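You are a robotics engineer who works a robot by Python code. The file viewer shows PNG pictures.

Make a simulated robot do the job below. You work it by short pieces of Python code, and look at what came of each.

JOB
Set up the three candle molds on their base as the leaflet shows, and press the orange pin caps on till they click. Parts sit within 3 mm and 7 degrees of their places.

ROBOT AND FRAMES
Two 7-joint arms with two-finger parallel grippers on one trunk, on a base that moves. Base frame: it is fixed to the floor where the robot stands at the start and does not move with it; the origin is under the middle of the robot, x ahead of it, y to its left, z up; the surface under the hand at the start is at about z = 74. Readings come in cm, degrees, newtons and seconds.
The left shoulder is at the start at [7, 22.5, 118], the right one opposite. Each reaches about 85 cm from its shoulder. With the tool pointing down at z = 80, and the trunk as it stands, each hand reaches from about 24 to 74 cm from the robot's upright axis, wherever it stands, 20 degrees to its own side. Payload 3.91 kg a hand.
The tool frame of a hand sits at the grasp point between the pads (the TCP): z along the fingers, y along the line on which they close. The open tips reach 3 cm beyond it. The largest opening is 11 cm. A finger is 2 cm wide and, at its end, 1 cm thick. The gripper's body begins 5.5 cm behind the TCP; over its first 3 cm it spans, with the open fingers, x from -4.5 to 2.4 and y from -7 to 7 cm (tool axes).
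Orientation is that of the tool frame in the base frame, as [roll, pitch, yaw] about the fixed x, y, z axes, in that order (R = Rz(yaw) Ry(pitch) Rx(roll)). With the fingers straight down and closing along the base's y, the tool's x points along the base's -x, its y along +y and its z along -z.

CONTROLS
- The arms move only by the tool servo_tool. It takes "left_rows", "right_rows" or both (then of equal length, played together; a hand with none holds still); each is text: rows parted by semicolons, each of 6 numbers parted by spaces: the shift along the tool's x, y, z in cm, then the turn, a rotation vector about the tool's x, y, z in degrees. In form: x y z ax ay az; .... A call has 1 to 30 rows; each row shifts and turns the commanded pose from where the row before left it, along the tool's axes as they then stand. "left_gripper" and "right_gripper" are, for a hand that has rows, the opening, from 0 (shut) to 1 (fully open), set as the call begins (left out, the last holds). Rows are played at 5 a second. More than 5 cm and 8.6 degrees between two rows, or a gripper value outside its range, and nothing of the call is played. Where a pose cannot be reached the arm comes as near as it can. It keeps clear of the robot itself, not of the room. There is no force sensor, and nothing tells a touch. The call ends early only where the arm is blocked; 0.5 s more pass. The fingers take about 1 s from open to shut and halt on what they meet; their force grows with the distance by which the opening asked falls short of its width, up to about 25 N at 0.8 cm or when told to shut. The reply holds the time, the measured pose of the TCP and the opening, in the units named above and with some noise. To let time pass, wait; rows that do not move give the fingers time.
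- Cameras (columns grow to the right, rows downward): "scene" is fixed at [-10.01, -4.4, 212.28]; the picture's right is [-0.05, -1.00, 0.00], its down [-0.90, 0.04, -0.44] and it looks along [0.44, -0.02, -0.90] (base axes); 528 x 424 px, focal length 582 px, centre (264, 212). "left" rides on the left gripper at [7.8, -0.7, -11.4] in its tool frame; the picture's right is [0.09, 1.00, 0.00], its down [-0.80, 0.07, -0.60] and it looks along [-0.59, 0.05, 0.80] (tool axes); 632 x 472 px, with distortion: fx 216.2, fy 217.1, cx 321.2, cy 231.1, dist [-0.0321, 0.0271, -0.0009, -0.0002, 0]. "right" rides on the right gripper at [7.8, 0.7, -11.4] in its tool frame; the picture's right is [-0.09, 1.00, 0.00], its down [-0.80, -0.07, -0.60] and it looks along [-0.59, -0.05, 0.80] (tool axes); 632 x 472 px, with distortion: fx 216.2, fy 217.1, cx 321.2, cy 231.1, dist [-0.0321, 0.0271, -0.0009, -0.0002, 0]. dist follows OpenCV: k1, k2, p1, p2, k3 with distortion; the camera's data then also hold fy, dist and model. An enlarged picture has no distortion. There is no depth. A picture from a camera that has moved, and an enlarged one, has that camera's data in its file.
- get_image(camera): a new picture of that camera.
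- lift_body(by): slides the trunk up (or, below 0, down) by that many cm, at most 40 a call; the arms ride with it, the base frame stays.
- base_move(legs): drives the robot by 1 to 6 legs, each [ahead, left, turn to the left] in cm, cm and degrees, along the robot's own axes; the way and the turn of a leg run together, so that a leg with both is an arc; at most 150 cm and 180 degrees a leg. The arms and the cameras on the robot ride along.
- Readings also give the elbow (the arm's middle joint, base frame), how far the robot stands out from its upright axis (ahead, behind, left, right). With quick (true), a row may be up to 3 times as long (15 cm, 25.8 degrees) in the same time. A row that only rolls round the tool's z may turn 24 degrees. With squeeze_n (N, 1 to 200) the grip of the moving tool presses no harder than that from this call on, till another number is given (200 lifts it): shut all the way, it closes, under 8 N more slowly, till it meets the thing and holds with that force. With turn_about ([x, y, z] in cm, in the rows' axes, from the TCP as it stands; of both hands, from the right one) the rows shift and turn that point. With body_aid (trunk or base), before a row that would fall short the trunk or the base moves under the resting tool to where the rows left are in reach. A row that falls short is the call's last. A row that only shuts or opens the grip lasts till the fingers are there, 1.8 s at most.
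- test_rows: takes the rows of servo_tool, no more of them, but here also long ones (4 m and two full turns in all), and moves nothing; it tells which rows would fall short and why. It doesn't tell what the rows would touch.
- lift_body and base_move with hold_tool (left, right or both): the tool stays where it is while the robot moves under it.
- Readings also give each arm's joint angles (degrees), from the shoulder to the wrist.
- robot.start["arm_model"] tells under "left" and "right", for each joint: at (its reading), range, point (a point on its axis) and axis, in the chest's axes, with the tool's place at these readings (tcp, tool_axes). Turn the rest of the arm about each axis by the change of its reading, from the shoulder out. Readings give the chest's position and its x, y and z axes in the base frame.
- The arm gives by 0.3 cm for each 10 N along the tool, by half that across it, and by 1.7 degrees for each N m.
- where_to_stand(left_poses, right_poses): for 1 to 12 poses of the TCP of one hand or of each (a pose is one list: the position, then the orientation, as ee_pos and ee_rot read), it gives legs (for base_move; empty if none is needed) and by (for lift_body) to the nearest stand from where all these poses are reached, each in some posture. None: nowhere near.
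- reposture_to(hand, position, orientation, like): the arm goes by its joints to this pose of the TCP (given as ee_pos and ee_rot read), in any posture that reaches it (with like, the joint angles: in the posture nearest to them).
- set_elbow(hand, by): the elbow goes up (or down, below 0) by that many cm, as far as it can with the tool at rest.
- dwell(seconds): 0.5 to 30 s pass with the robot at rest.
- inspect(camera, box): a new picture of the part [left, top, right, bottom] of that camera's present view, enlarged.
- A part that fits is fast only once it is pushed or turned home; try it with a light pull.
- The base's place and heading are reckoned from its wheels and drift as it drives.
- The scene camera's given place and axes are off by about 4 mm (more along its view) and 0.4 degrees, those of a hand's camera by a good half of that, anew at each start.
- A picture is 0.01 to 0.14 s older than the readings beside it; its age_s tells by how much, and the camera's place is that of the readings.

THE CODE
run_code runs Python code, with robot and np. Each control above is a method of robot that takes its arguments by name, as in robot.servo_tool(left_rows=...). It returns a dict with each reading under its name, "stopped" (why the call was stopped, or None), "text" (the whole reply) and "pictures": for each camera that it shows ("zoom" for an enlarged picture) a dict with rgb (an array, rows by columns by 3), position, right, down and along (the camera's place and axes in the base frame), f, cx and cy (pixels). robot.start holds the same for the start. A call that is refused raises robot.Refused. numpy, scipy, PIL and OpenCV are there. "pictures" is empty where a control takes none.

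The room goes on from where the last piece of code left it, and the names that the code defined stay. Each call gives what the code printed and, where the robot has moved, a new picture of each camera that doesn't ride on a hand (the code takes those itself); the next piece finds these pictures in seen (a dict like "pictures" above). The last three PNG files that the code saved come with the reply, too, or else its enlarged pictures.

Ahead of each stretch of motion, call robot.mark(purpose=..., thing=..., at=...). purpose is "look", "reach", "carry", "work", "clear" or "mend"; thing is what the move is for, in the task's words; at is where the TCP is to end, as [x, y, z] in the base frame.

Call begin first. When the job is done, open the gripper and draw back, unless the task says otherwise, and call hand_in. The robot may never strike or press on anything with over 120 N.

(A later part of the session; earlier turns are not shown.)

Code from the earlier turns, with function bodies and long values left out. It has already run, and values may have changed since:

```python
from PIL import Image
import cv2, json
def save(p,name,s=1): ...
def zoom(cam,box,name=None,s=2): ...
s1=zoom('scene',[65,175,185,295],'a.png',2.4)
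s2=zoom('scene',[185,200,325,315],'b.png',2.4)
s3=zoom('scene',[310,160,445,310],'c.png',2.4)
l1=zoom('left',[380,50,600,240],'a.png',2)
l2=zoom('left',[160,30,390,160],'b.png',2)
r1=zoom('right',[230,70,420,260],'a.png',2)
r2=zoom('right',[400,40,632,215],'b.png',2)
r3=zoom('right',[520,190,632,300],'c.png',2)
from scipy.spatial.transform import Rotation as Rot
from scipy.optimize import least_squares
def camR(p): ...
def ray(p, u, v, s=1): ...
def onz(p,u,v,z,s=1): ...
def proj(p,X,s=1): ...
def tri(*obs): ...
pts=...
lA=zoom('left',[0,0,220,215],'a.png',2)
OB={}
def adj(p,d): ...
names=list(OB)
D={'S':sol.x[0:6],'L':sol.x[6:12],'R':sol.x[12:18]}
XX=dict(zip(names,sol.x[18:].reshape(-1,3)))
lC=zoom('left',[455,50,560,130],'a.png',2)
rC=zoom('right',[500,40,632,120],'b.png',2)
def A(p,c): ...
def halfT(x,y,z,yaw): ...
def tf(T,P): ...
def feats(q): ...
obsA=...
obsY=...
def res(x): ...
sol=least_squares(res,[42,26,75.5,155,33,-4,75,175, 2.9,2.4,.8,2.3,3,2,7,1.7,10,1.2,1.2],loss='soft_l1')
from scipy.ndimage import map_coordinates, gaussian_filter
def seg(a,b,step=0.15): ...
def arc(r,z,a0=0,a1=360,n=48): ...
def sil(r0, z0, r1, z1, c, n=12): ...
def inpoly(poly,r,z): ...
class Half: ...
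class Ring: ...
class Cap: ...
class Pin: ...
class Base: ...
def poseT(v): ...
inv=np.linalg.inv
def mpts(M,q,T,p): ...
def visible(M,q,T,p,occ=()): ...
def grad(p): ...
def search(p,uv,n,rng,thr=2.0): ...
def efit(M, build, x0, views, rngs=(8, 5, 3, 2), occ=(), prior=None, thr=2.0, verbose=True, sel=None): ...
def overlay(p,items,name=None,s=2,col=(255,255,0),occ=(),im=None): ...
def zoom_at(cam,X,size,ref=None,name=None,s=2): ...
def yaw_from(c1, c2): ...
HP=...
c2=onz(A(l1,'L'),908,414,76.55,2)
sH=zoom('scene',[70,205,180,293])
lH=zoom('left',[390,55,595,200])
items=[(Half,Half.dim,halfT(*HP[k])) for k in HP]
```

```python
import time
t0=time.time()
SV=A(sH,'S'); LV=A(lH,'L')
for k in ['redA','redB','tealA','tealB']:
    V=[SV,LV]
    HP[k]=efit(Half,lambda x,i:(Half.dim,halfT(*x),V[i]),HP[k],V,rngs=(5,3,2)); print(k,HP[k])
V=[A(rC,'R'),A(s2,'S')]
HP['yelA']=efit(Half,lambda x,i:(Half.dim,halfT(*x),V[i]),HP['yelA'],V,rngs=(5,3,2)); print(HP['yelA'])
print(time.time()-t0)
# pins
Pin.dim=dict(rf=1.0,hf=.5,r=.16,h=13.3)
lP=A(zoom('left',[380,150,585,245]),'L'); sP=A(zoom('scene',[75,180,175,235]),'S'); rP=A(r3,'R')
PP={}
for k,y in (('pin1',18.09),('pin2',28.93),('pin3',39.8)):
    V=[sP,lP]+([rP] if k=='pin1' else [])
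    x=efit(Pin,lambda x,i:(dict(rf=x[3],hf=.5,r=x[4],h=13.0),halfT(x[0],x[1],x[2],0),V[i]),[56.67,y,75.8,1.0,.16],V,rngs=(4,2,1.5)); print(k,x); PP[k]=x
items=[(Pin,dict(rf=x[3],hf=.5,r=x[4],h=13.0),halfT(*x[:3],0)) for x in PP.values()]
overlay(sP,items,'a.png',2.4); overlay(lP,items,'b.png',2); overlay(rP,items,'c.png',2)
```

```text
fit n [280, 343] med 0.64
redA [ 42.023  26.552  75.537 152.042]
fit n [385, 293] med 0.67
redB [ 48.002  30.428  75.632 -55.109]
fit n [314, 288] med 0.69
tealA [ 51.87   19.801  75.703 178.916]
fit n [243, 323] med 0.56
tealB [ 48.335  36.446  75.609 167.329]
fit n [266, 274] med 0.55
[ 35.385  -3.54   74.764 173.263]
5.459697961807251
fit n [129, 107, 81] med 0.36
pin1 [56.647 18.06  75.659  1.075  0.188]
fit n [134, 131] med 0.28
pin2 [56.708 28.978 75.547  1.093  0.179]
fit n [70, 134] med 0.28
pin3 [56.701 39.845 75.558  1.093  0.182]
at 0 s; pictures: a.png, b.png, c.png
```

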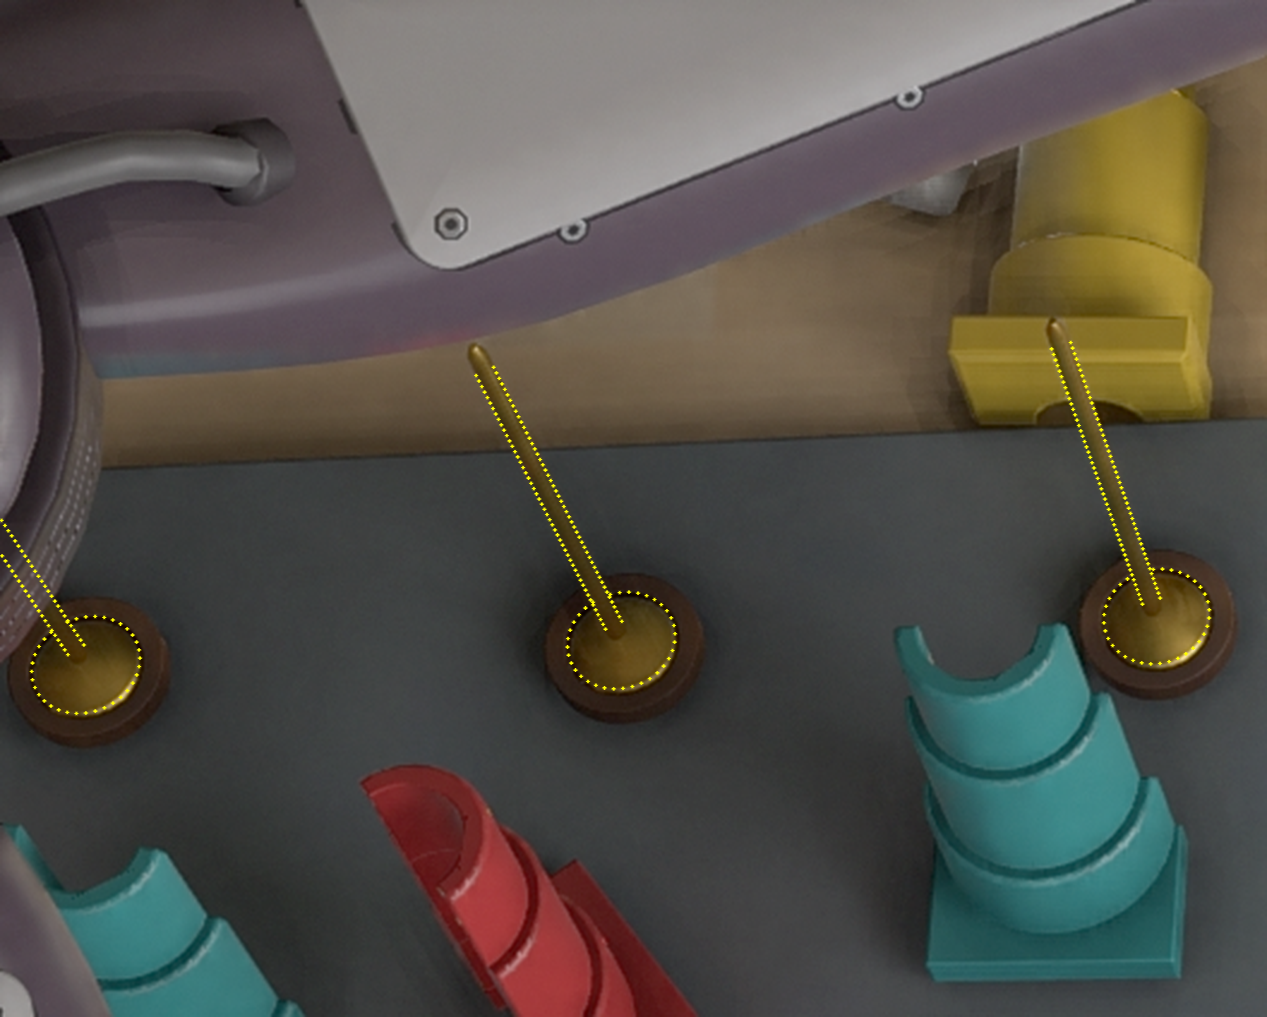

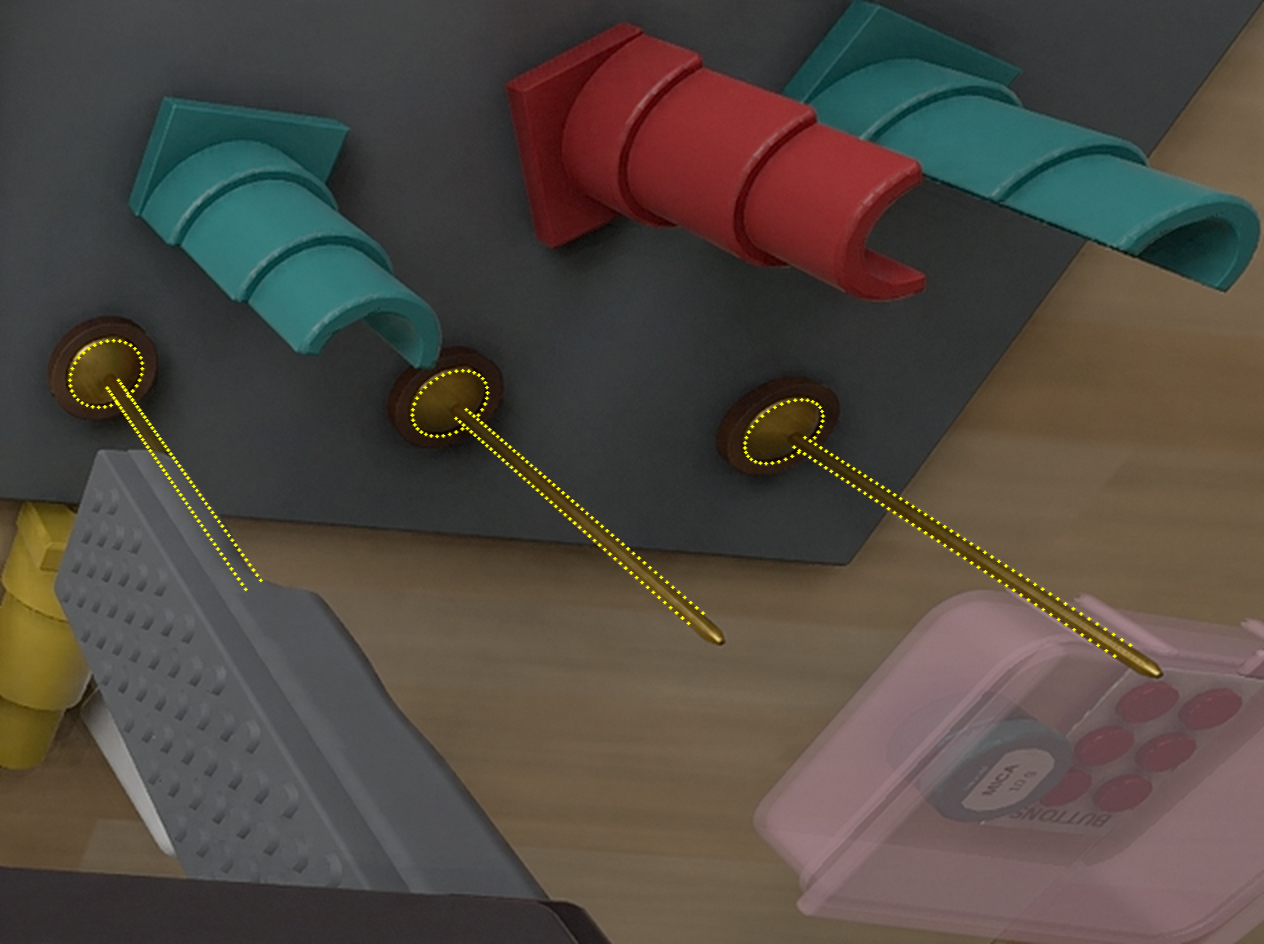

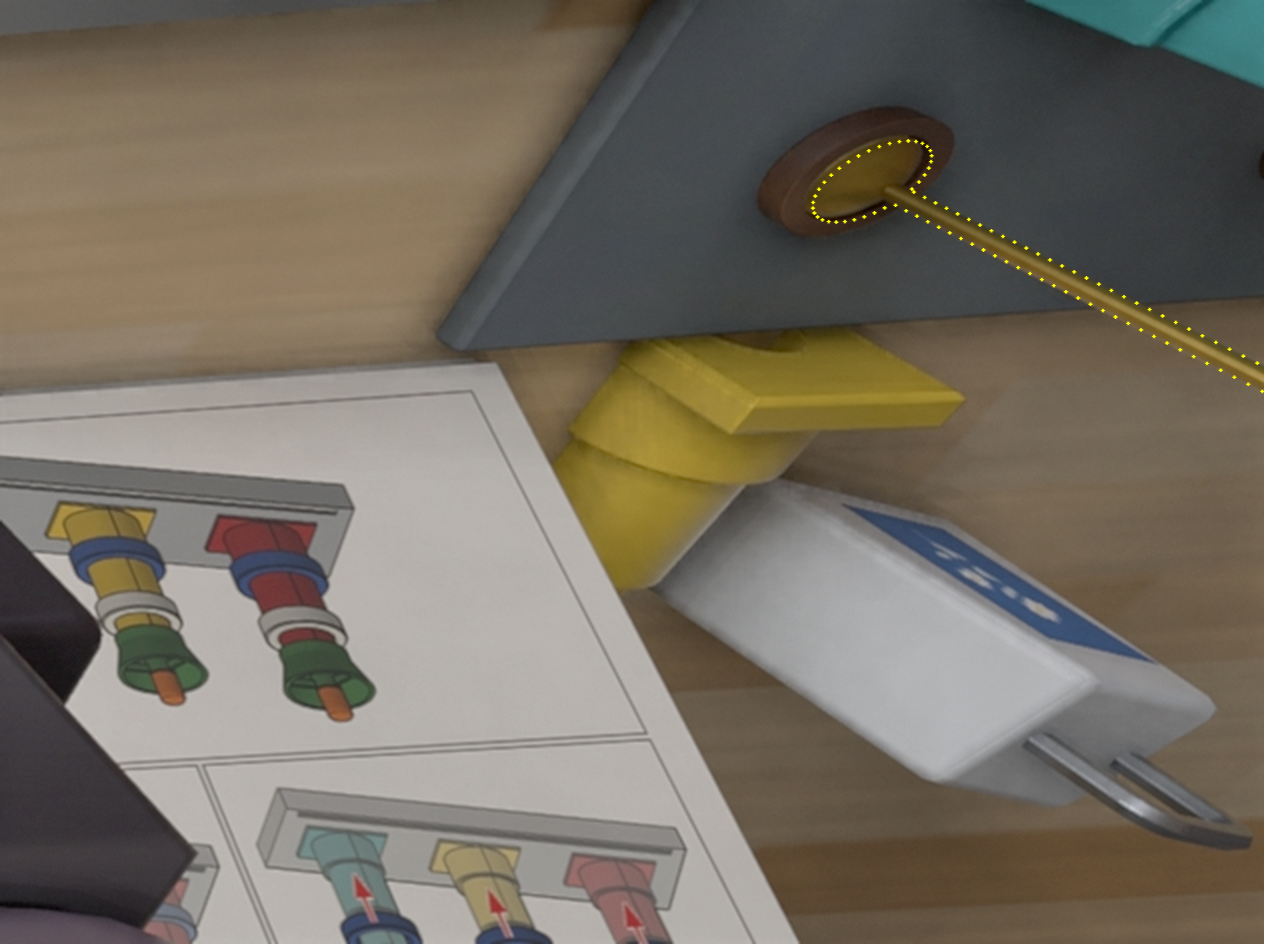

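```python
V=[A(s2,'S'),A(l2,'L'),A(r2,'R')]
def bb(x,i):
    q=dict(zip('a,b,pa,pb,sp,dp,rr'.split(','),x[4:])); return q,halfT(*x[:4]),V[i]
xb=efit(Base,bb,[45.79,-4.19,76.67,0,4.92,14.8,2.54,3.04,9.9,.8,1.1],V,rngs=(3,2,1.5)); print(xb)
Base.dim=bb(xb,0)[0]; TB=halfT(*xb[:4])
sR=A(zoom('scene',[285,160,440,312]),'S'); rR=A(zoom('right',[240,55,480,250]),'R'); lR=A(lA,'L'); S3=A(s3,'S'); R1=A(r1,'R')
RG={}
ini={'blue1':onz(S3,517,523,76.4,2.4),'blue2':onz(S3,606,790,76.4,2.4),'blue3':onz(S3,859,869,76.4,2.4),'white1':onz(S3,325,320,76.4,2.4),'white2':onz(S3,501,111,76.0,2.4),'white3':onz(S3,157,921,76.0,2.4)}
for k,c in ini.items():
    V=[sR]+([rR] if k!='white2' else [])+([lR] if k in('blue1','white1','white2') else [])
    d=(2.7,2.05) if k[0]=='b' else (2.35,1.7)
    x=efit(Ring,lambda x,i:(dict(ro=x[3],ri=x[4],h=x[5]),halfT(*x[:3],0),V[i]),[c[0],c[1],c[2]-1.2,*d,1.2],V,rngs=(5,3,2,1.5)); RG[k]=x; print(k,x)
CP={}
for k in ('cap1','cap2','cap3'):
    V=[A(s3,'S'),R1]+([lR] if k!='cap2' else []); c=XX[k]
    x=efit(Cap,lambda x,i:(dict(r=x[3],h=x[4]),halfT(*x[:3],0),V[i]),[c[0],c[1],75.2,.75,1.85],V,rngs=(4,2,1.5)); CP[k]=x; print(k,x)
items=[(Ring,dict(ro=x[3],ri=x[4],h=x[5]),halfT(*x[:3],0)) for x in RG.values()]+[(Cap,dict(r=x[3],h=x[4]),halfT(*x[:3],0)) for x in CP.values()]+[(Base,Base.dim,TB)]
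overlay(sR,items,'a.png',2.4); overlay(rR,items,'b.png',2); overlay(lR,items,'c.png',2)
```

```text
fit n [496, 496, 482] med 0.26
[45.77  -4.189 76.674 -0.024  4.919 14.847  2.524  3.031  9.894  0.836  1.118]
fit n [137, 149, 149] med 0.35
blue1 [ 48.052 -31.3    75.364   2.759   2.016   1.109]
fit n [196, 194] med 0.37
blue2 [ 37.38  -33.205  76.361   2.753   1.992   0.018]
fit n [148, 143] med 0.47
blue3 [ 34.031 -41.989  74.905   2.699   2.028   1.078]
fit n [149, 145, 148] med 0.27
white1 [ 56.856 -24.964  75.344   2.437   1.656   1.131]
fit n [149, 131] med 0.29
white2 [ 66.199 -33.053  74.443   2.427   1.659   1.078]
fit n [145, 147] med 0.41
white3 [ 33.521 -16.665  74.627   2.414   1.662   1.062]
fit n [67, 67, 64] med 0.31
cap1 [ 43.987 -25.493  75.329   0.745   1.722]
fit n [68, 67] med 0.33
cap2 [ 37.545 -28.171  75.54    0.744   1.527]
fit n [63, 68, 64] med 0.46
cap3 [ 46.869 -42.008  75.308   0.75    1.691]
at 0 s; pictures: a.png, b.png, c.png
```

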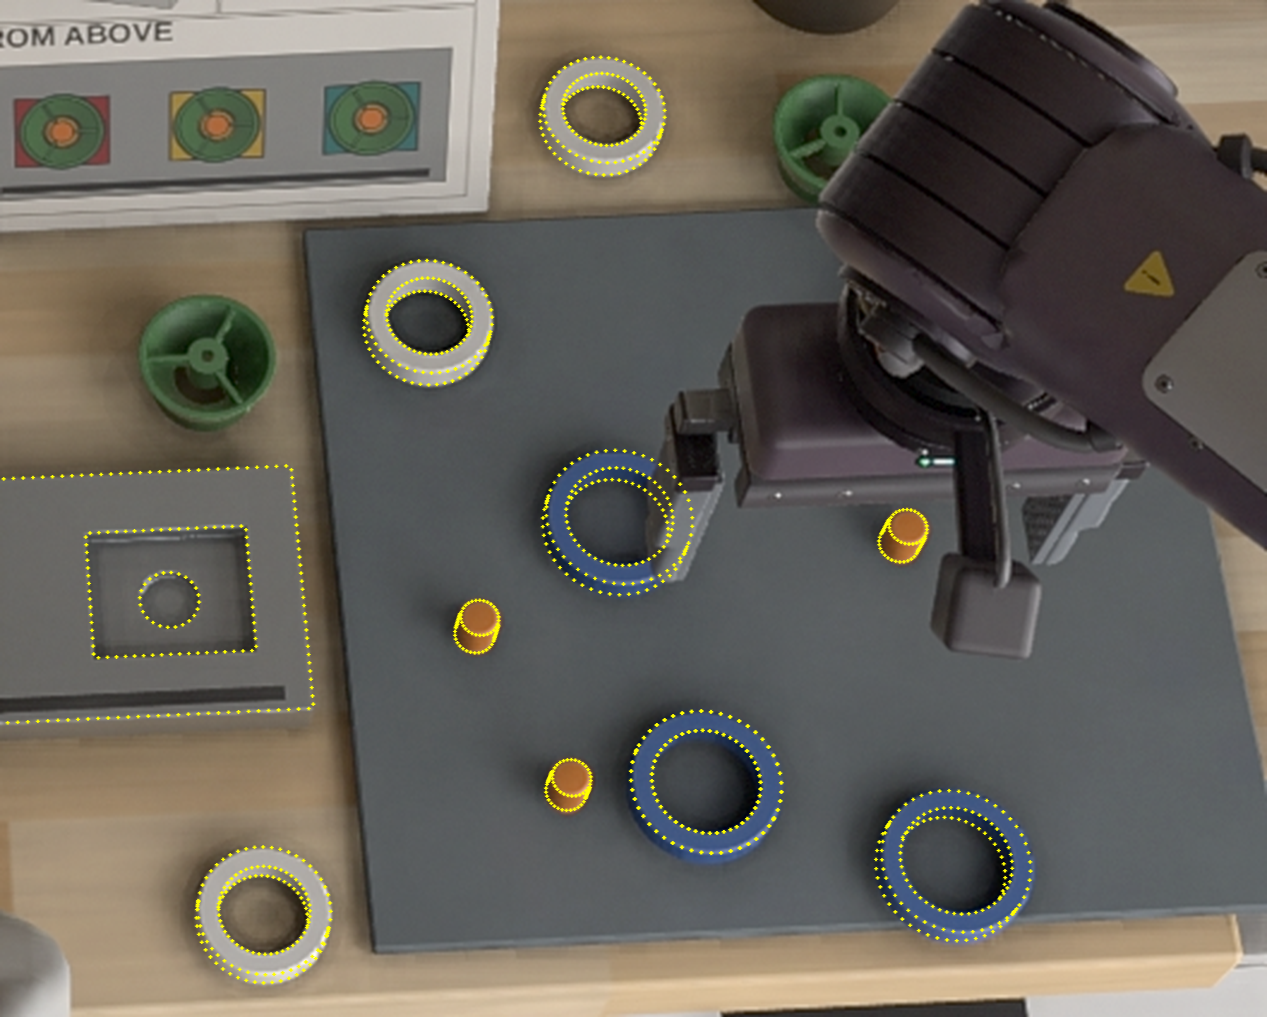

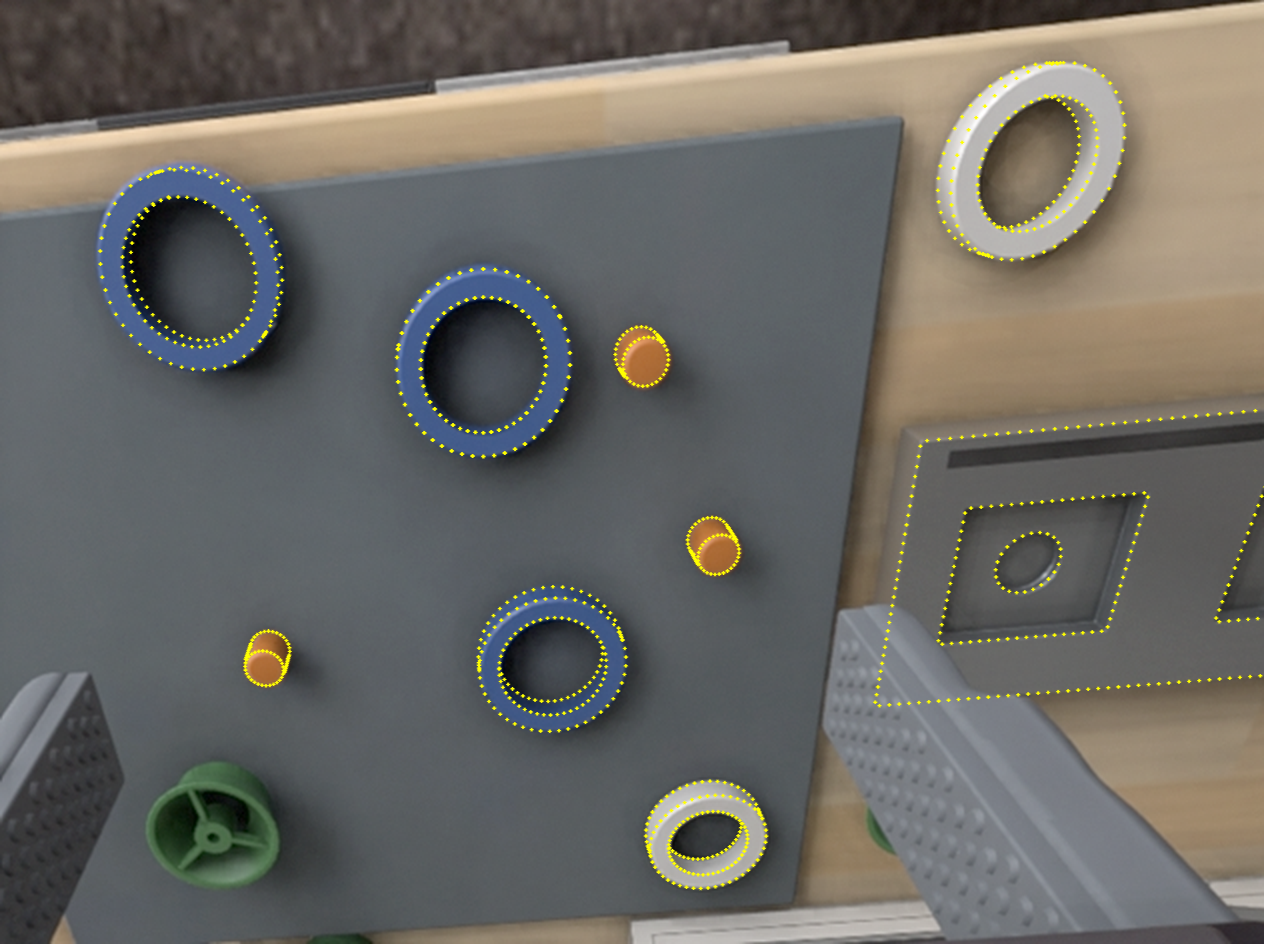

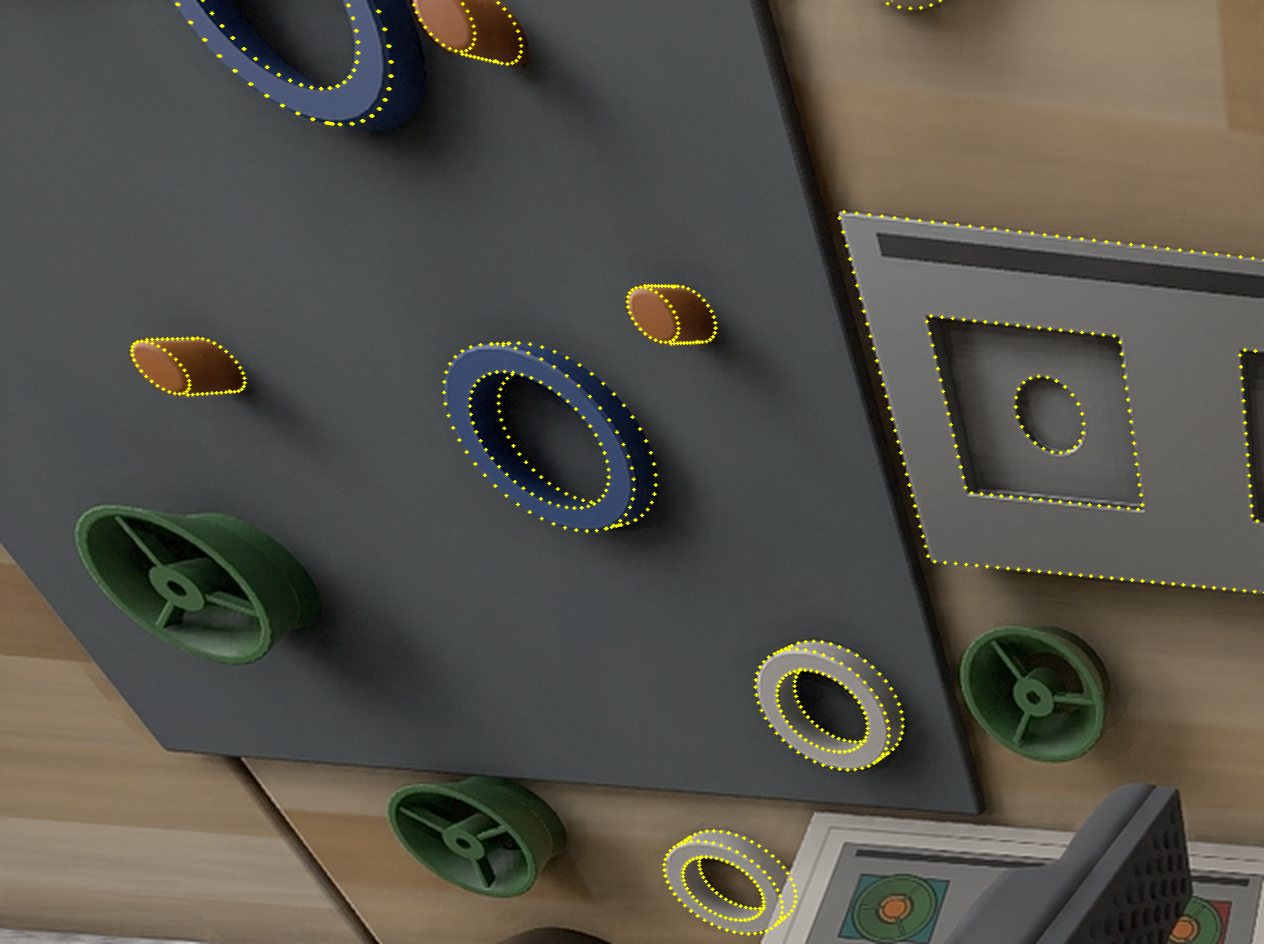

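```python
r=robot.get_image(camera='left'); print(r['text'])
def Tpose(pos,rot):
    T=np.eye(4); T[:3,:3]=Rot.from_euler('xyz',rot,degrees=True).as_matrix(); T[:3,3]=pos; return T
def Tcam(p):
    T=np.eye(4); T[:3,:3]=camR(p); T[:3,3]=p['position']; return T
for cam in ('left','right'):
    for i in range(4):
        r=robot.get_image(camera=cam); p=r['pictures'][cam]
        print(cam,r.get(cam+'_ee_pos'),r.get(cam+'_ee_rot'),p['position'],p['along'],p['right'])
    print(inv(Tpose(robot.start[cam+'_ee_pos'],robot.start[cam+'_ee_rot']))@Tcam(p))
fl1=zoom('left',[165,170,271,250]); fl2=zoom('left',[370,185,476,265]); fr1=zoom('right',[170,185,276,265]); fr2=zoom('right',[380,172,486,252])
def br(p,g=.6): return (255*(p['rgb']/255.)**g).astype(np.uint8)
Image.fromarray(np.hstack([br(fl1),br(fl2)])).save('a.png'); Image.fromarray(np.hstack([br(fr1),br(fr2)])).save('b.png')
zoom('scene',[355,190,443,262],'c.png',2.4)
```

```text
taken
left None None [ 41.3    1.98 114.52] [ 0.592  0.053 -0.804] [-0.088  0.996  0.001]
left None None [ 41.3    1.98 114.52] [ 0.592  0.053 -0.804] [-0.088  0.996  0.001]
left None None [ 41.3    1.98 114.52] [ 0.592  0.053 -0.804] [-0.088  0.996  0.001]
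left None None [ 41.3    1.98 114.52] [ 0.592  0.053 -0.804] [-0.088  0.996  0.001]
[[  0.086  -0.8    -0.593   7.931]
 [  0.996   0.07    0.051  -0.696]
 [  0.001  -0.595   0.804 -11.467]
 [  0.      0.      0.      1.   ]]
right None None [ 29.93 -33.81 112.28] [ 0.593 -0.051 -0.804] [0.088 0.996 0.002]
right None None [ 29.93 -33.81 112.28] [ 0.593 -0.051 -0.804] [0.088 0.996 0.002]
right None None [ 29.93 -33.81 112.28] [ 0.593 -0.051 -0.804] [0.088 0.996 0.002]
right None None [ 29.93 -33.81 112.28] [ 0.593 -0.051 -0.804] [0.088 0.996 0.002]
[[ -0.09   -0.8    -0.594   7.889]
 [  0.996  -0.074  -0.052   0.674]
 [ -0.002  -0.596   0.803 -11.446]
 [  0.      0.      0.      1.   ]]
at 0 s; pictures: a.png, b.png, c.png
```

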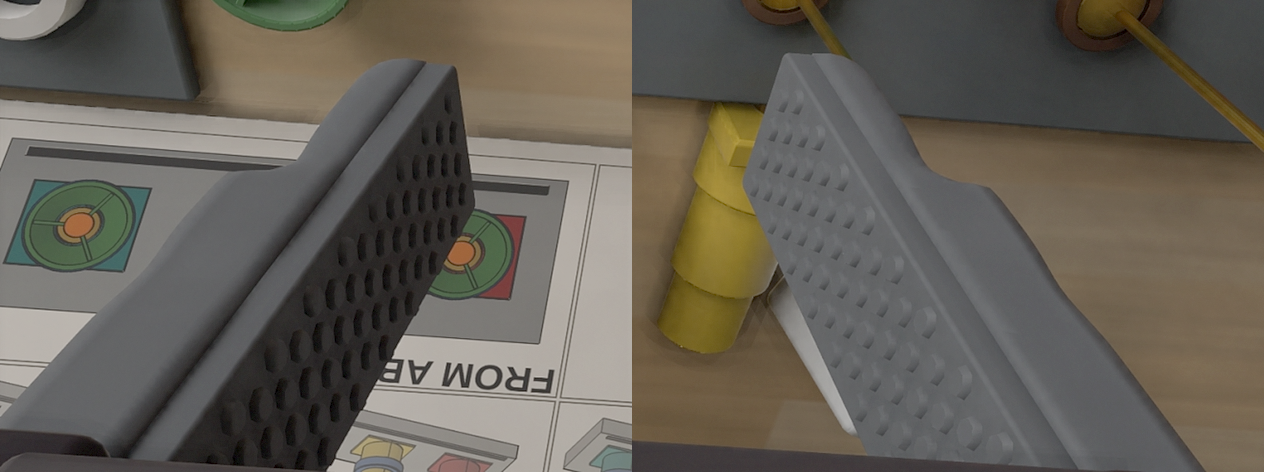

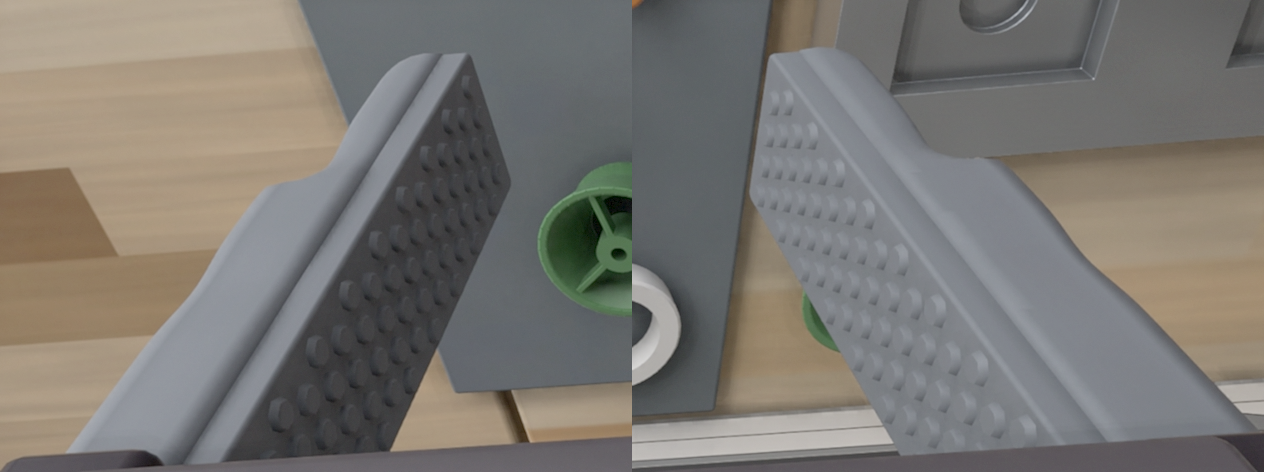

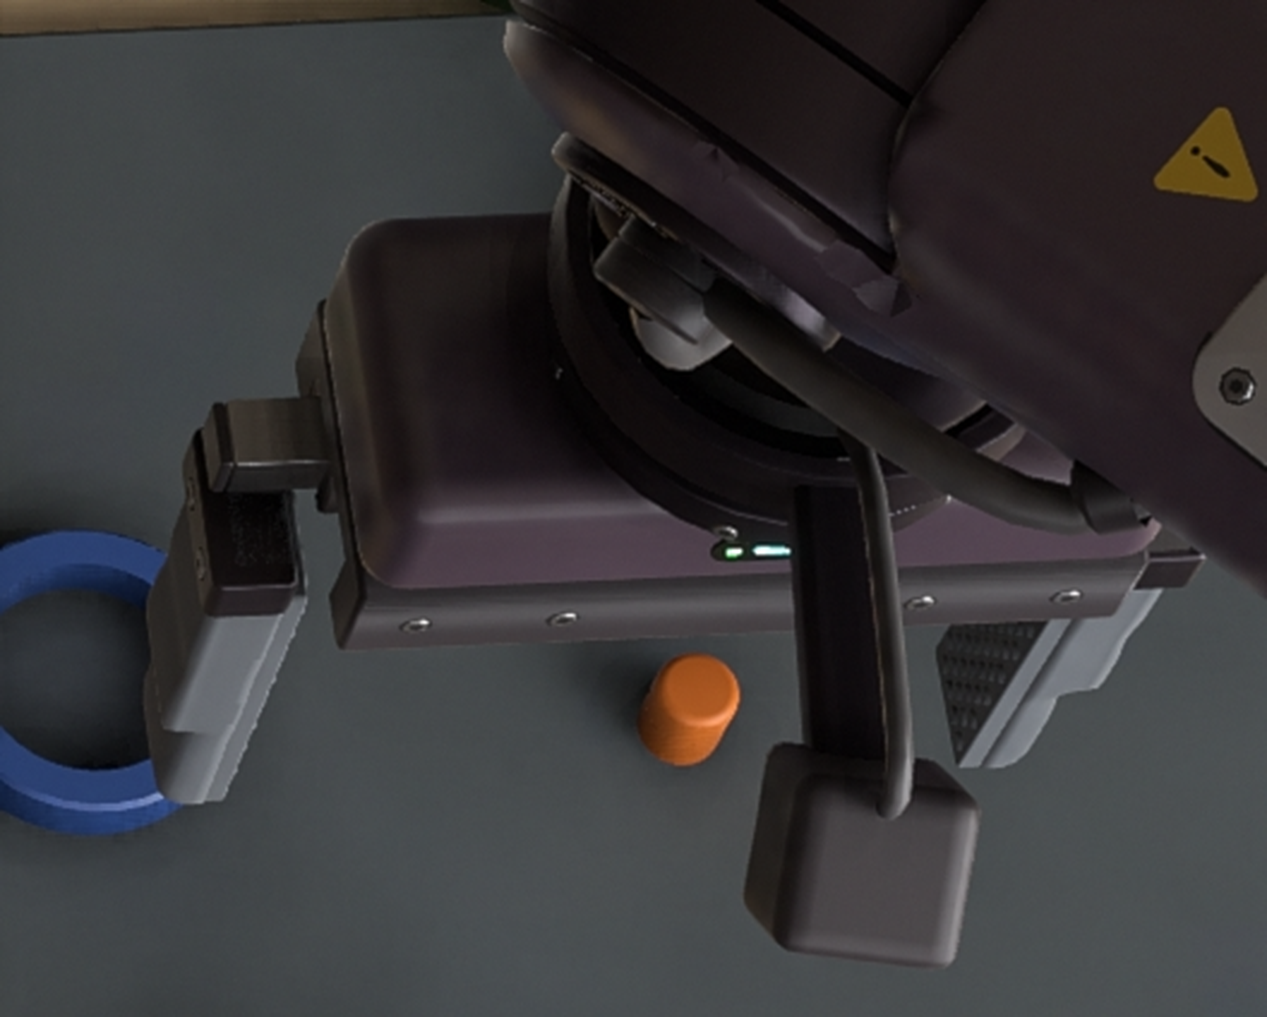

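```python
NOM={}
for cam,s in (('left',1),('right',-1)):
    T=np.eye(4); Mx=np.array([[s*0.088,-0.8,-0.5935],[0.996,s*0.072,s*0.0515],[s*0.0012,-0.5955,0.8035]]); U,_,Vt=np.linalg.svd(Mx); T[:3,:3]=U@Vt; T[:3,3]=[7.84,-s*.69,-11.43]; NOM[cam]=T
def intool(p,cam,d=None):
    T=NOM[cam]; q=dict(p); q['position']=T[:3,3]; q['right'],q['down'],q['along']=T[:3,:3].T
    return q if d is None else adj(q,d)
def ony(p,u,v,y):
    o,d=ray(p,u,v); return o+d*(y-o[1])/d[1]
FT={'left':[(fl1,456,65.5,1,-1),(fl1,476,203,-1,-1),(fl2,785-632,53.5,1,1),(fl2,742-632,187,-1,1)],
    'right':[(fr1,469.5,53,1,-1),(fr1,512,185,-1,-1),(fr2,770-632,55,1,1),(fr2,749-632,196,-1,1)]}
for cam in FT:
    for dd in (None,D[cam[0].upper()]):
        print(cam,dd)
        for p,u,v,sx,sy in FT[cam]:
            q=intool(p,cam,dd); print('  ',sx,sy,ony(q,u,v,sy*5.5),onz(q,u,v,3.0))
```

```text
left None
   1 -1 [ 1.503 -5.5    2.096] [ 1.08  -5.821  3.   ]
   -1 -1 [-0.291 -5.5    2.119] [-0.82  -5.813  3.   ]
   1 1 [0.985 5.5   3.165] [1.063 5.43  3.   ]
   -1 1 [-1.023  5.5    3.15 ] [-0.932  5.436  3.   ]
left [ 0.05  -0.063 -0.097 -0.02   0.23   0.048]
   1 -1 [ 1.471 -5.5    2.364] [ 1.173 -5.723  3.   ]
   -1 -1 [-0.367 -5.5    2.397] [-0.729 -5.711  3.   ]
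   1 1 [1.225 5.5   2.854] [1.156 5.563 3.   ]
   -1 1 [-0.744  5.5    2.831] [-0.847  5.573  3.   ]
right None
   1 -1 [ 0.798 -5.5    3.55 ] [ 1.056 -5.273  3.   ]
   -1 -1 [-1.256 -5.5    3.562] [-0.915 -5.268  3.   ]
   1 1 [1.67  5.5   1.689] [1.054 5.981 3.   ]
   -1 1 [-0.114  5.5    1.697] [-0.903  5.977  3.   ]
right [-0.095  0.023  0.067  0.051 -0.095  0.023]
   1 -1 [ 0.911 -5.5    3.292] [ 1.048 -5.379  3.   ]
   -1 -1 [-1.097 -5.5    3.299] [-0.916 -5.376  3.   ]
   1 1 [1.472 5.5   2.071] [1.036 5.839 3.   ]
   -1 1 [-0.361  5.5    2.088] [-0.912  5.832  3.   ]
at 0 s; pictures: none, as the robot has not moved
```

```python
# ---- calibration with fingertips + shared points
def finger_res(D_,g):
    r=[]
    for cam in FT:
        for f in FT[cam]:
            p,u,v,sx,sy=f[:5]; op=f[5] if len(f)>5 else 11.0
            r+=list((proj(intool(p,cam,D_[cam[0].upper()]),[sx*g[0],sy*(op/2+g[1]),g[2]])[0]-[u,v])/1.5)
    return r+[(g[0]-1)/.05,(g[1]-.1)/.05,(g[2]-3)/.1]
def res(x):
    D_={'S':x[0:6],'L':x[6:12],'R':x[12:18]}; X=x[21:].reshape(-1,3); r=[]
    for k,P in zip(names,X):
        for c,p,u,v,s in OB[k]: r+=list((proj(adj(p,D_[c]),P,s)[0]-[u,v])/1.5)
    r+=list(D_['S']/[.4,.4,.8,.4,.4,.4])+list(D_['L']/[.2,.2,.2,.22,.22,.22])+list(D_['R']/[.2,.2,.2,.22,.22,.22])
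    zs=[X[names.index(k)][2] for k in pts]; r+=list((np.array(zs)-np.mean(zs))/0.05)
    return np.array(r+finger_res(D_,x[18:21]))
so=least_squares(res,np.r_[D['S'],D['L'],D['R'],1,.1,3,np.array([XX[k] for k in names]).ravel()],loss='soft_l1')
D2={'S':so.x[0:6],'L':so.x[6:12],'R':so.x[12:18]}; print(D2,so.x[18:21]); X2=dict(zip(names,so.x[21:].reshape(-1,3)))
for k in ['b_FR','b_FL','b_BL','pin1bot','pin2top','pin3bot','cap1','cap3','matR_BL','matR_BR','matL_BR']: print(k,X2[k],X2[k]-XX[k])
print(np.round(finger_res(D2,so.x[18:21]),1))
# ---- kinematics
AM=robot.start['arm_model']
CH=np.eye(4); CH[:3,:3]=np.array(robot.start['chest axes']).T; CH[:3,3]=robot.start['chest position']
def fk(h,q,allp=False):
    m=AM[h]; T=np.eye(4); Ps=[]
    for i in range(7):
        a=np.array(m['axis'][i]); a/=np.linalg.norm(a); p=np.array(m['point'][i]); Ps.append(tf(CH@T,p)[0])
        E=np.eye(4); E[:3,:3]=Rot.from_rotvec(a*np.radians(q[i]-m['at'][i])).as_matrix(); E[:3,3]=p-E[:3,:3]@p; T=T@E
    T0=np.eye(4); T0[:3,:3]=np.array(m['tool_axes']).T; T0[:3,3]=m['tcp']
    return (CH@T@T0,np.array(Ps)) if allp else CH@T@T0
def ik(h,T,q0,w=.02):
    lo,hi=np.array(AM[h]['range']).T; q0=np.clip(q0,lo+.5,hi-.5)
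    def r(q):
        F=fk(h,q); return np.r_[F[:3,3]-T[:3,3],np.degrees(Rot.from_matrix(F[:3,:3].T@T[:3,:3]).as_rotvec())*.5,(q-q0)*w*.1,((q-(lo+hi)/2)/((hi-lo)/2))**7*.1]
    s=least_squares(r,q0,bounds=(lo,hi)); return s.x,np.linalg.norm(s.fun[:6])
def pose(x,y,z,yaw,tilt=0):
    # fingers down, camera toward heading yaw; tilt>0 swings the camera over the grasp point
    T=np.eye(4); T[:3,:3]=(Rot.from_euler('z',yaw,degrees=True)*Rot.from_euler('x',180,degrees=True)*Rot.from_euler('y',tilt,degrees=True)).as_matrix(); T[:3,3]=[x,y,z]; return T
print(tf(pose(0,0,0,180,20),[7.8,0,-11.4]))
for h,P in (('left',(56.7,18,89)),('left',(56.7,40,89)),('left',(45.8,5.7,89)),('left',(45.8,-14,89)),('left',(35.4,-3.5,86)),('right',(45.8,5.7,88)),('right',(45.8,-14,88)),('right',(34,-42,78)),('right',(66,-33,78))):
    out=[]
    for yaw in (180,90):
        q,e=ik(h,pose(*P,yaw if h=='left' else -yaw),np.array(AM[h]['at'])-[0,0,0,0,0,0,180-yaw]); out.append((np.round(q).astype(int).tolist(),round(e,2)))
    print(h,P,out)
```

```text
{'S': array([-0.448, -0.279, -0.41 ,  0.171, -0.001, -0.   ]), 'L': array([ 0.144,  0.087,  0.069,  0.018,  0.145, -0.013]), 'R': array([-0.284,  0.074,  0.083, -0.015, -0.193, -0.021])} [0.981 0.122 3.005]
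b_FR [ 41.058 -19.142  76.3  ] [ 0.185 -0.135 -0.332]
b_FL [41.06  10.728 76.278] [ 0.185  0.104 -0.348]
b_BL [50.976 10.723 76.293] [ 0.259  0.101 -0.341]
pin1bot [56.98  18.244 76.169] [ 0.307  0.158 -0.356]
pin2top [56.94  29.159 88.611] [ 0.318  0.272 -0.302]
pin3bot [56.995 40.144 76.201] [ 0.321  0.34  -0.418]
cap1 [ 44.174 -25.69   76.698] [ 0.211 -0.189 -0.313]
cap3 [ 47.029 -42.305  76.761] [ 0.235 -0.335 -0.291]
matR_BL [ 61.747 -20.777  74.978] [ 0.361 -0.151 -0.33 ]
matR_BR [ 61.882 -54.593  74.796] [ 0.387 -0.489 -0.312]
matL_BR [61.826 12.452 74.994] [ 0.347  0.112 -0.356]
[ 0.3  0.2  0.   3.1 -0.1 -0.2 -0.1 -1.5 -0.1  0.1 -0.3 -0.2  0.  -0.2  0.3  0.3 -0.4  0.4  0.1]
[[-3.431 -0.    13.38 ]]
left (56.7, 18, 89) [([105, 26, -121, 77, -69, 18, 141], np.float64(0.0)), ([105, 26, -121, 77, -69, 18, 51], np.float64(0.0))]
left (56.7, 40, 89) [([107, 45, -128, 67, -70, 21, 112], np.float64(0.0)), ([107, 45, -128, 67, -70, 21, 22], np.float64(0.0))]
left (45.8, 5.7, 89) [([103, 20, -111, 98, -72, 9, 167], np.float64(0.0)), ([106, 19, -115, 99, -69, 12, 79], np.float64(0.0))]
left (45.8, -14, 89) [([98, -16, -107, 62, -76, 16, 170], np.float64(0.0)), ([101, -17, -112, 64, -71, 21, 83], np.float64(0.0))]
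left (35.4, -3.5, 86) [([81, 11, -93, 98, -84, -7, 172], np.float64(3.85)), ([100, 5, -111, 106, -68, 5, 100], np.float64(0.0))]
right (45.8, 5.7, 88) [([-66, 147, 61, 116, -50, 9, 172], np.float64(14.49)), ([-66, 147, 61, 117, -51, 9, 84], np.float64(14.46))]
right (45.8, -14, 88) [([-66, 147, 53, 109, -60, 11, 162], np.float64(1.36)), ([-66, 147, 53, 109, -60, 11, 72], np.float64(1.37))]
right (34, -42, 78) [([-42, 110, 2, 112, -46, -1, 120], np.float64(0.0)), ([-42, 110, 2, 112, -46, -1, 30], np.float64(0.0))]
right (66, -33, 78) [([-66, 147, 22, 78, -30, 25, 141], np.float64(10.02)), ([-66, 147, 22, 78, -30, 25, 51], np.float64(10.02))]
at 0 s; pictures: none, as the robot has not moved
```

```python
from scipy.spatial.transform import Slerp
D=D2; FG=so.x[18:21]
LOG=[]; ST={'last':robot.start}
def snap(h): return robot.get_image(camera=h)['pictures'][h]
def tool(h,p=None):
    return Tcam(p if p is not None else snap(h))@inv(NOM[h])
def rv(R): return np.degrees(Rot.from_matrix(R).as_rotvec())
def lerpT(a,b,t):
    T=np.eye(4); T[:3,3]=a[:3,3]*(1-t)+b[:3,3]*t; T[:3,:3]=a[:3,:3]@Rot.from_rotvec(np.radians(rv(a[:3,:3].T@b[:3,:3]))*t).as_matrix(); return T
def dist(a,b,k=.5): return max(np.linalg.norm(a[:3,3]-b[:3,3]),np.linalg.norm(rv(a[:3,:3].T@b[:3,:3]))*k)
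def path(W,blend=4.0):
    n=len(W); bl=blend if np.ndim(blend) else [blend]*(n-2); out=[W[0]]; cur=W[0]
    def line(a,b):
        m=max(1,int(dist(a,b)/.1)); out.extend(lerpT(a,b,(j+1)/m) for j in range(m))
    for i in range(1,n-1):
        d0=dist(W[i-1],W[i]); d1=dist(W[i],W[i+1])
        a=lerpT(W[i],W[i-1],min(bl[i-1]/max(d0,1e-6),.5 if i>1 else .8)); b=lerpT(W[i],W[i+1],min(bl[i-1]/max(d1,1e-6),.5 if i<n-2 else .8))
        line(cur,a); m=max(2,int((dist(a,W[i])+dist(W[i],b))/.1))
        for j in range(m): t=(j+1)/m; out.append(lerpT(lerpT(a,W[i],t),lerpT(W[i],b,t),t))
        cur=b
    line(cur,W[-1]); return out
def timed(Pth,v=4.0,acc=1.2,v0=None,v1=None,n=None):
    # v: cm per row; v0/v1=(speed,length): slow stretch at start/end
    s=np.r_[0,np.cumsum([dist(a,b) for a,b in zip(Pth[:-1],Pth[1:])])]+np.arange(len(Pth))*1e-9; L=s[-1]
    g=np.linspace(0,L,400); vv=np.minimum(v,np.minimum(np.sqrt(2*acc*g+.04),np.sqrt(2*acc*(L-g)+.04)))
    if v0: vv=np.minimum(vv,np.sqrt(v0[0]**2+2*acc*np.maximum(g-v0[1],0)))
    if v1: vv=np.minimum(vv,np.sqrt(v1[0]**2+2*acc*np.maximum(L-g-v1[1],0)))
    t=np.r_[0,np.cumsum(np.diff(g)/((vv[1:]+vv[:-1])/2))]; N=n or max(1,int(np.ceil(t[-1]-.05)))
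    out=[]
    for sk in np.interp(np.arange(1,N+1)/N*t[-1],t,g):
        i=min(np.searchsorted(s,sk,side='right')-1,len(s)-2); out.append(lerpT(Pth[i],Pth[i+1],min(1,(sk-s[i])/(s[i+1]-s[i]))))
    return out
def rows(T0,Ts):
    R=[]
    for T in Ts:
        d=inv(T0)@T; R.append(np.r_[d[:3,3],rv(d[:3,:3])]); T0=T
    return R
def txt(R): return '; '.join(' '.join('%.4f'%v for v in r) for r in R)
def plan(h,W,blend=4.0,T0=None,**k):
    T0=tool(h) if T0 is None else T0; return rows(T0,timed(path([T0]+list(W),blend),**k))
def desc(T):
    R=T[:3,:3]; return '%s yaw %.2f zaxis %s'%(T[:3,3],np.degrees(np.arctan2(R[1,1],R[0,1]))+90,R[:,2])
def play(RR,grip={},show=True,**kw):
    n=max(len(R) for R in RR.values()); RR={h:list(R)+[np.zeros(6)]*(n-len(R)) for h,R in RR.items()}
    for a in range(0,n,30):
        args={h+'_rows':txt(R[a:a+30]) for h,R in RR.items()}
        if a==0: args.update({h+'_gripper':float(np.clip(g/11.,0,1)) for h,g in grip.items() if g is not None})
        r=robot.servo_tool(**args,**kw); ST['last']=r
        if r['stopped']: print('STOPPED',r['stopped']); print(r['text']); break
    for h in RR:
        p=snap(h); Tr=Tpose(r[h+'_ee_pos'],r[h+'_ee_rot']); LOG.append((h,Tr,Tcam(p)))
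        if show: print('t',r['time_s'],'n',n,h,desc(tool(h,p)),'grip',r[h+'_grip_width'],'q',r[h+'_joint angles'])
    return r
def go(h,W,grip=None,kw={},**k): return play({h:plan(h,W,**k)},{h:grip},**kw)
def test(h,W,**k):
    T0=k.get('T0',None); T0=tool(h) if T0 is None else T0
    R=[];
    for T in W:
        m=int(np.ceil(np.linalg.norm(rv(T0[:3,:3].T@T[:3,:3]))/100+1e-6)); R+=rows(T0,[lerpT(T0,T,(j+1)/m) for j in range(m)]); T0=T
    print(robot.test_rows(**{h+'_rows':txt(R)})['text'])
def mark(p,t,T): robot.mark(purpose=p,thing=t,at=[round(float(v),1) for v in (T[:3,3] if np.ndim(T)==2 else T)])
G=pose(56.95,18.22,95.0,180)
test('left',[G,pose(56.95,18.22,89,180),pose(56.95,18.22,93,180),pose(52,0,93,160),pose(46,-14.2,92,140),pose(46,-14.2,88.5,140)])
mark('reach','pin',G)
r=go('left',[pose(55,14.5,100,180),G],grip=2.6,blend=6); print(r['text'])
p=snap('left'); save(p,'l.png',2)
```

```text
every row is in reach
t 2.7 n 8 left [56.99  18.304 95.143] yaw 179.90 zaxis [ 0.001 -0.004 -1.   ] grip 2.6 q [116.2, 25.4, -126.8, 81.1, -68.5, 26.8, 143.3]
time_s: 2.7
left_ee_pos: [56.93, 18.36, 95.13]
left_ee_rot: [-179.8, 0.2, 180.0]
left_grip_width: 2.6
left_joint angles: [116.2, 25.4, -126.8, 81.1, -68.5, 26.8, 143.3]
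left_elbow: [32.71, 33.66, 129.37]
right_ee_pos: [37.84, -34.43, 100.83]
right_ee_rot: [-180.0, -0.1, -179.9]
right_grip_width: 10.99
right_joint angles: [-11.4, 122.3, 14.7, 124.3, -71.8, 26.3, 136.0]
right_elbow: [12.07, -47.89, 133.68]
left joints allow a turn about the tool's z of: [320.0, -30.0]
trunk travel left (down, up): [-67.5, 26.5]
robot x, y, heading: [0.18, 0.05, -0.1]
stands out: [62.0, 26.5, 41.9, 55.8]
chest position: [0.47, -0.09, 118.0]
chest axes: [[1.0, 0.0, -0.0039], [0.0, 1.0, 0.0008], [0.0039, -0.0008, 1.0]]
at 3 s; pictures: scene, l.png
```

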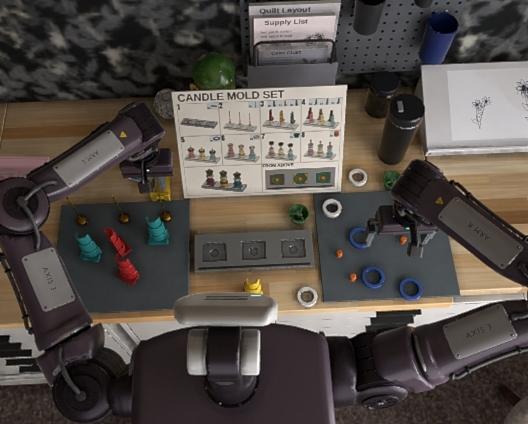

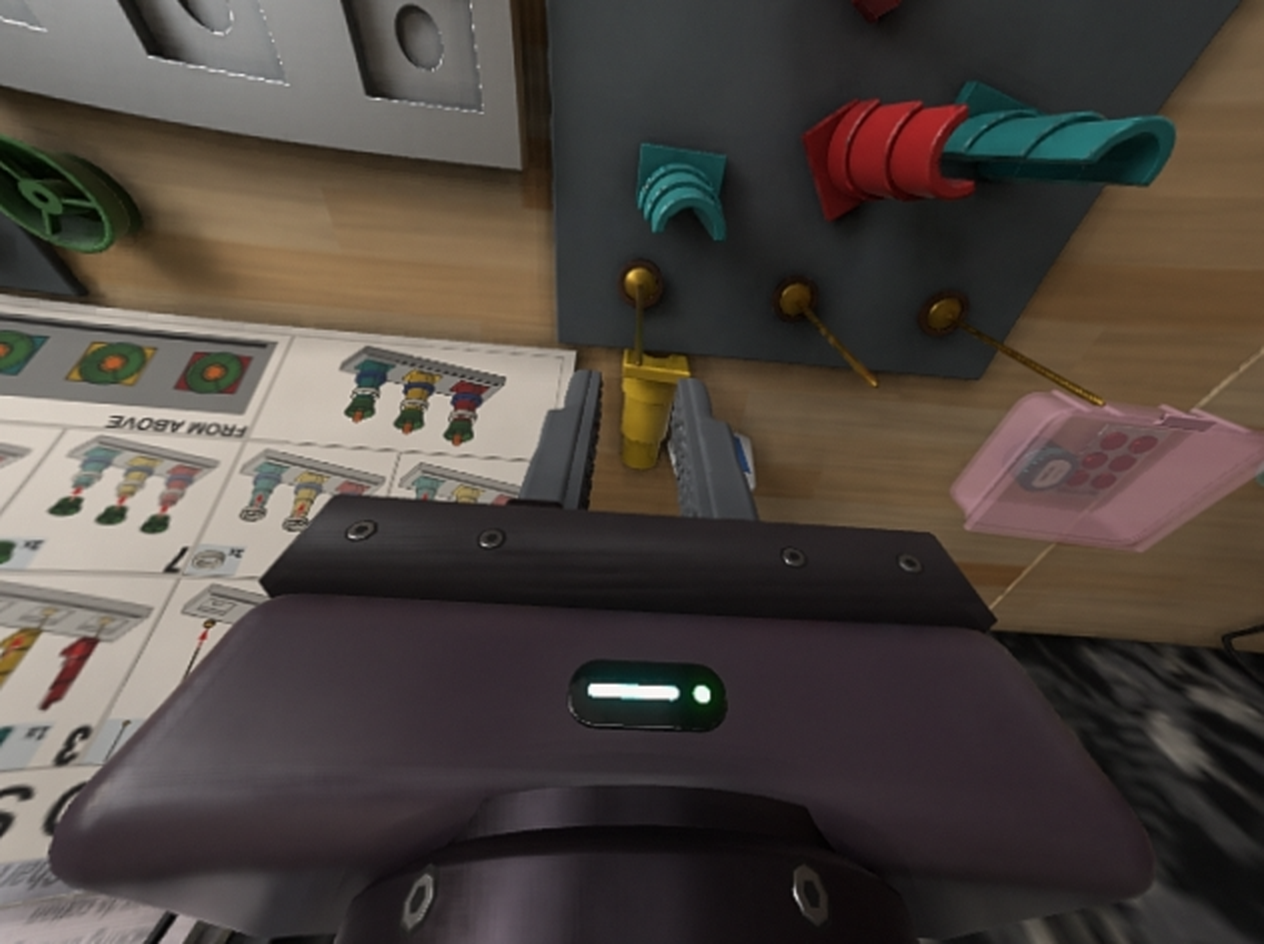

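```python
zoom('scene',[172,88,268,152],'a.png',2.4)
zoom('scene',[176,135,268,200],'b.png',2.4)
v1a=zoom('left',[270,60,460,240],'c.png',2); v1b=zoom('left',[20,0,290,130]); v1c=zoom('left',[390,30,600,215]); v1f=zoom('left',[270,160,376,240])
```

```text
at 3 s; pictures: a.png, b.png, c.png
```

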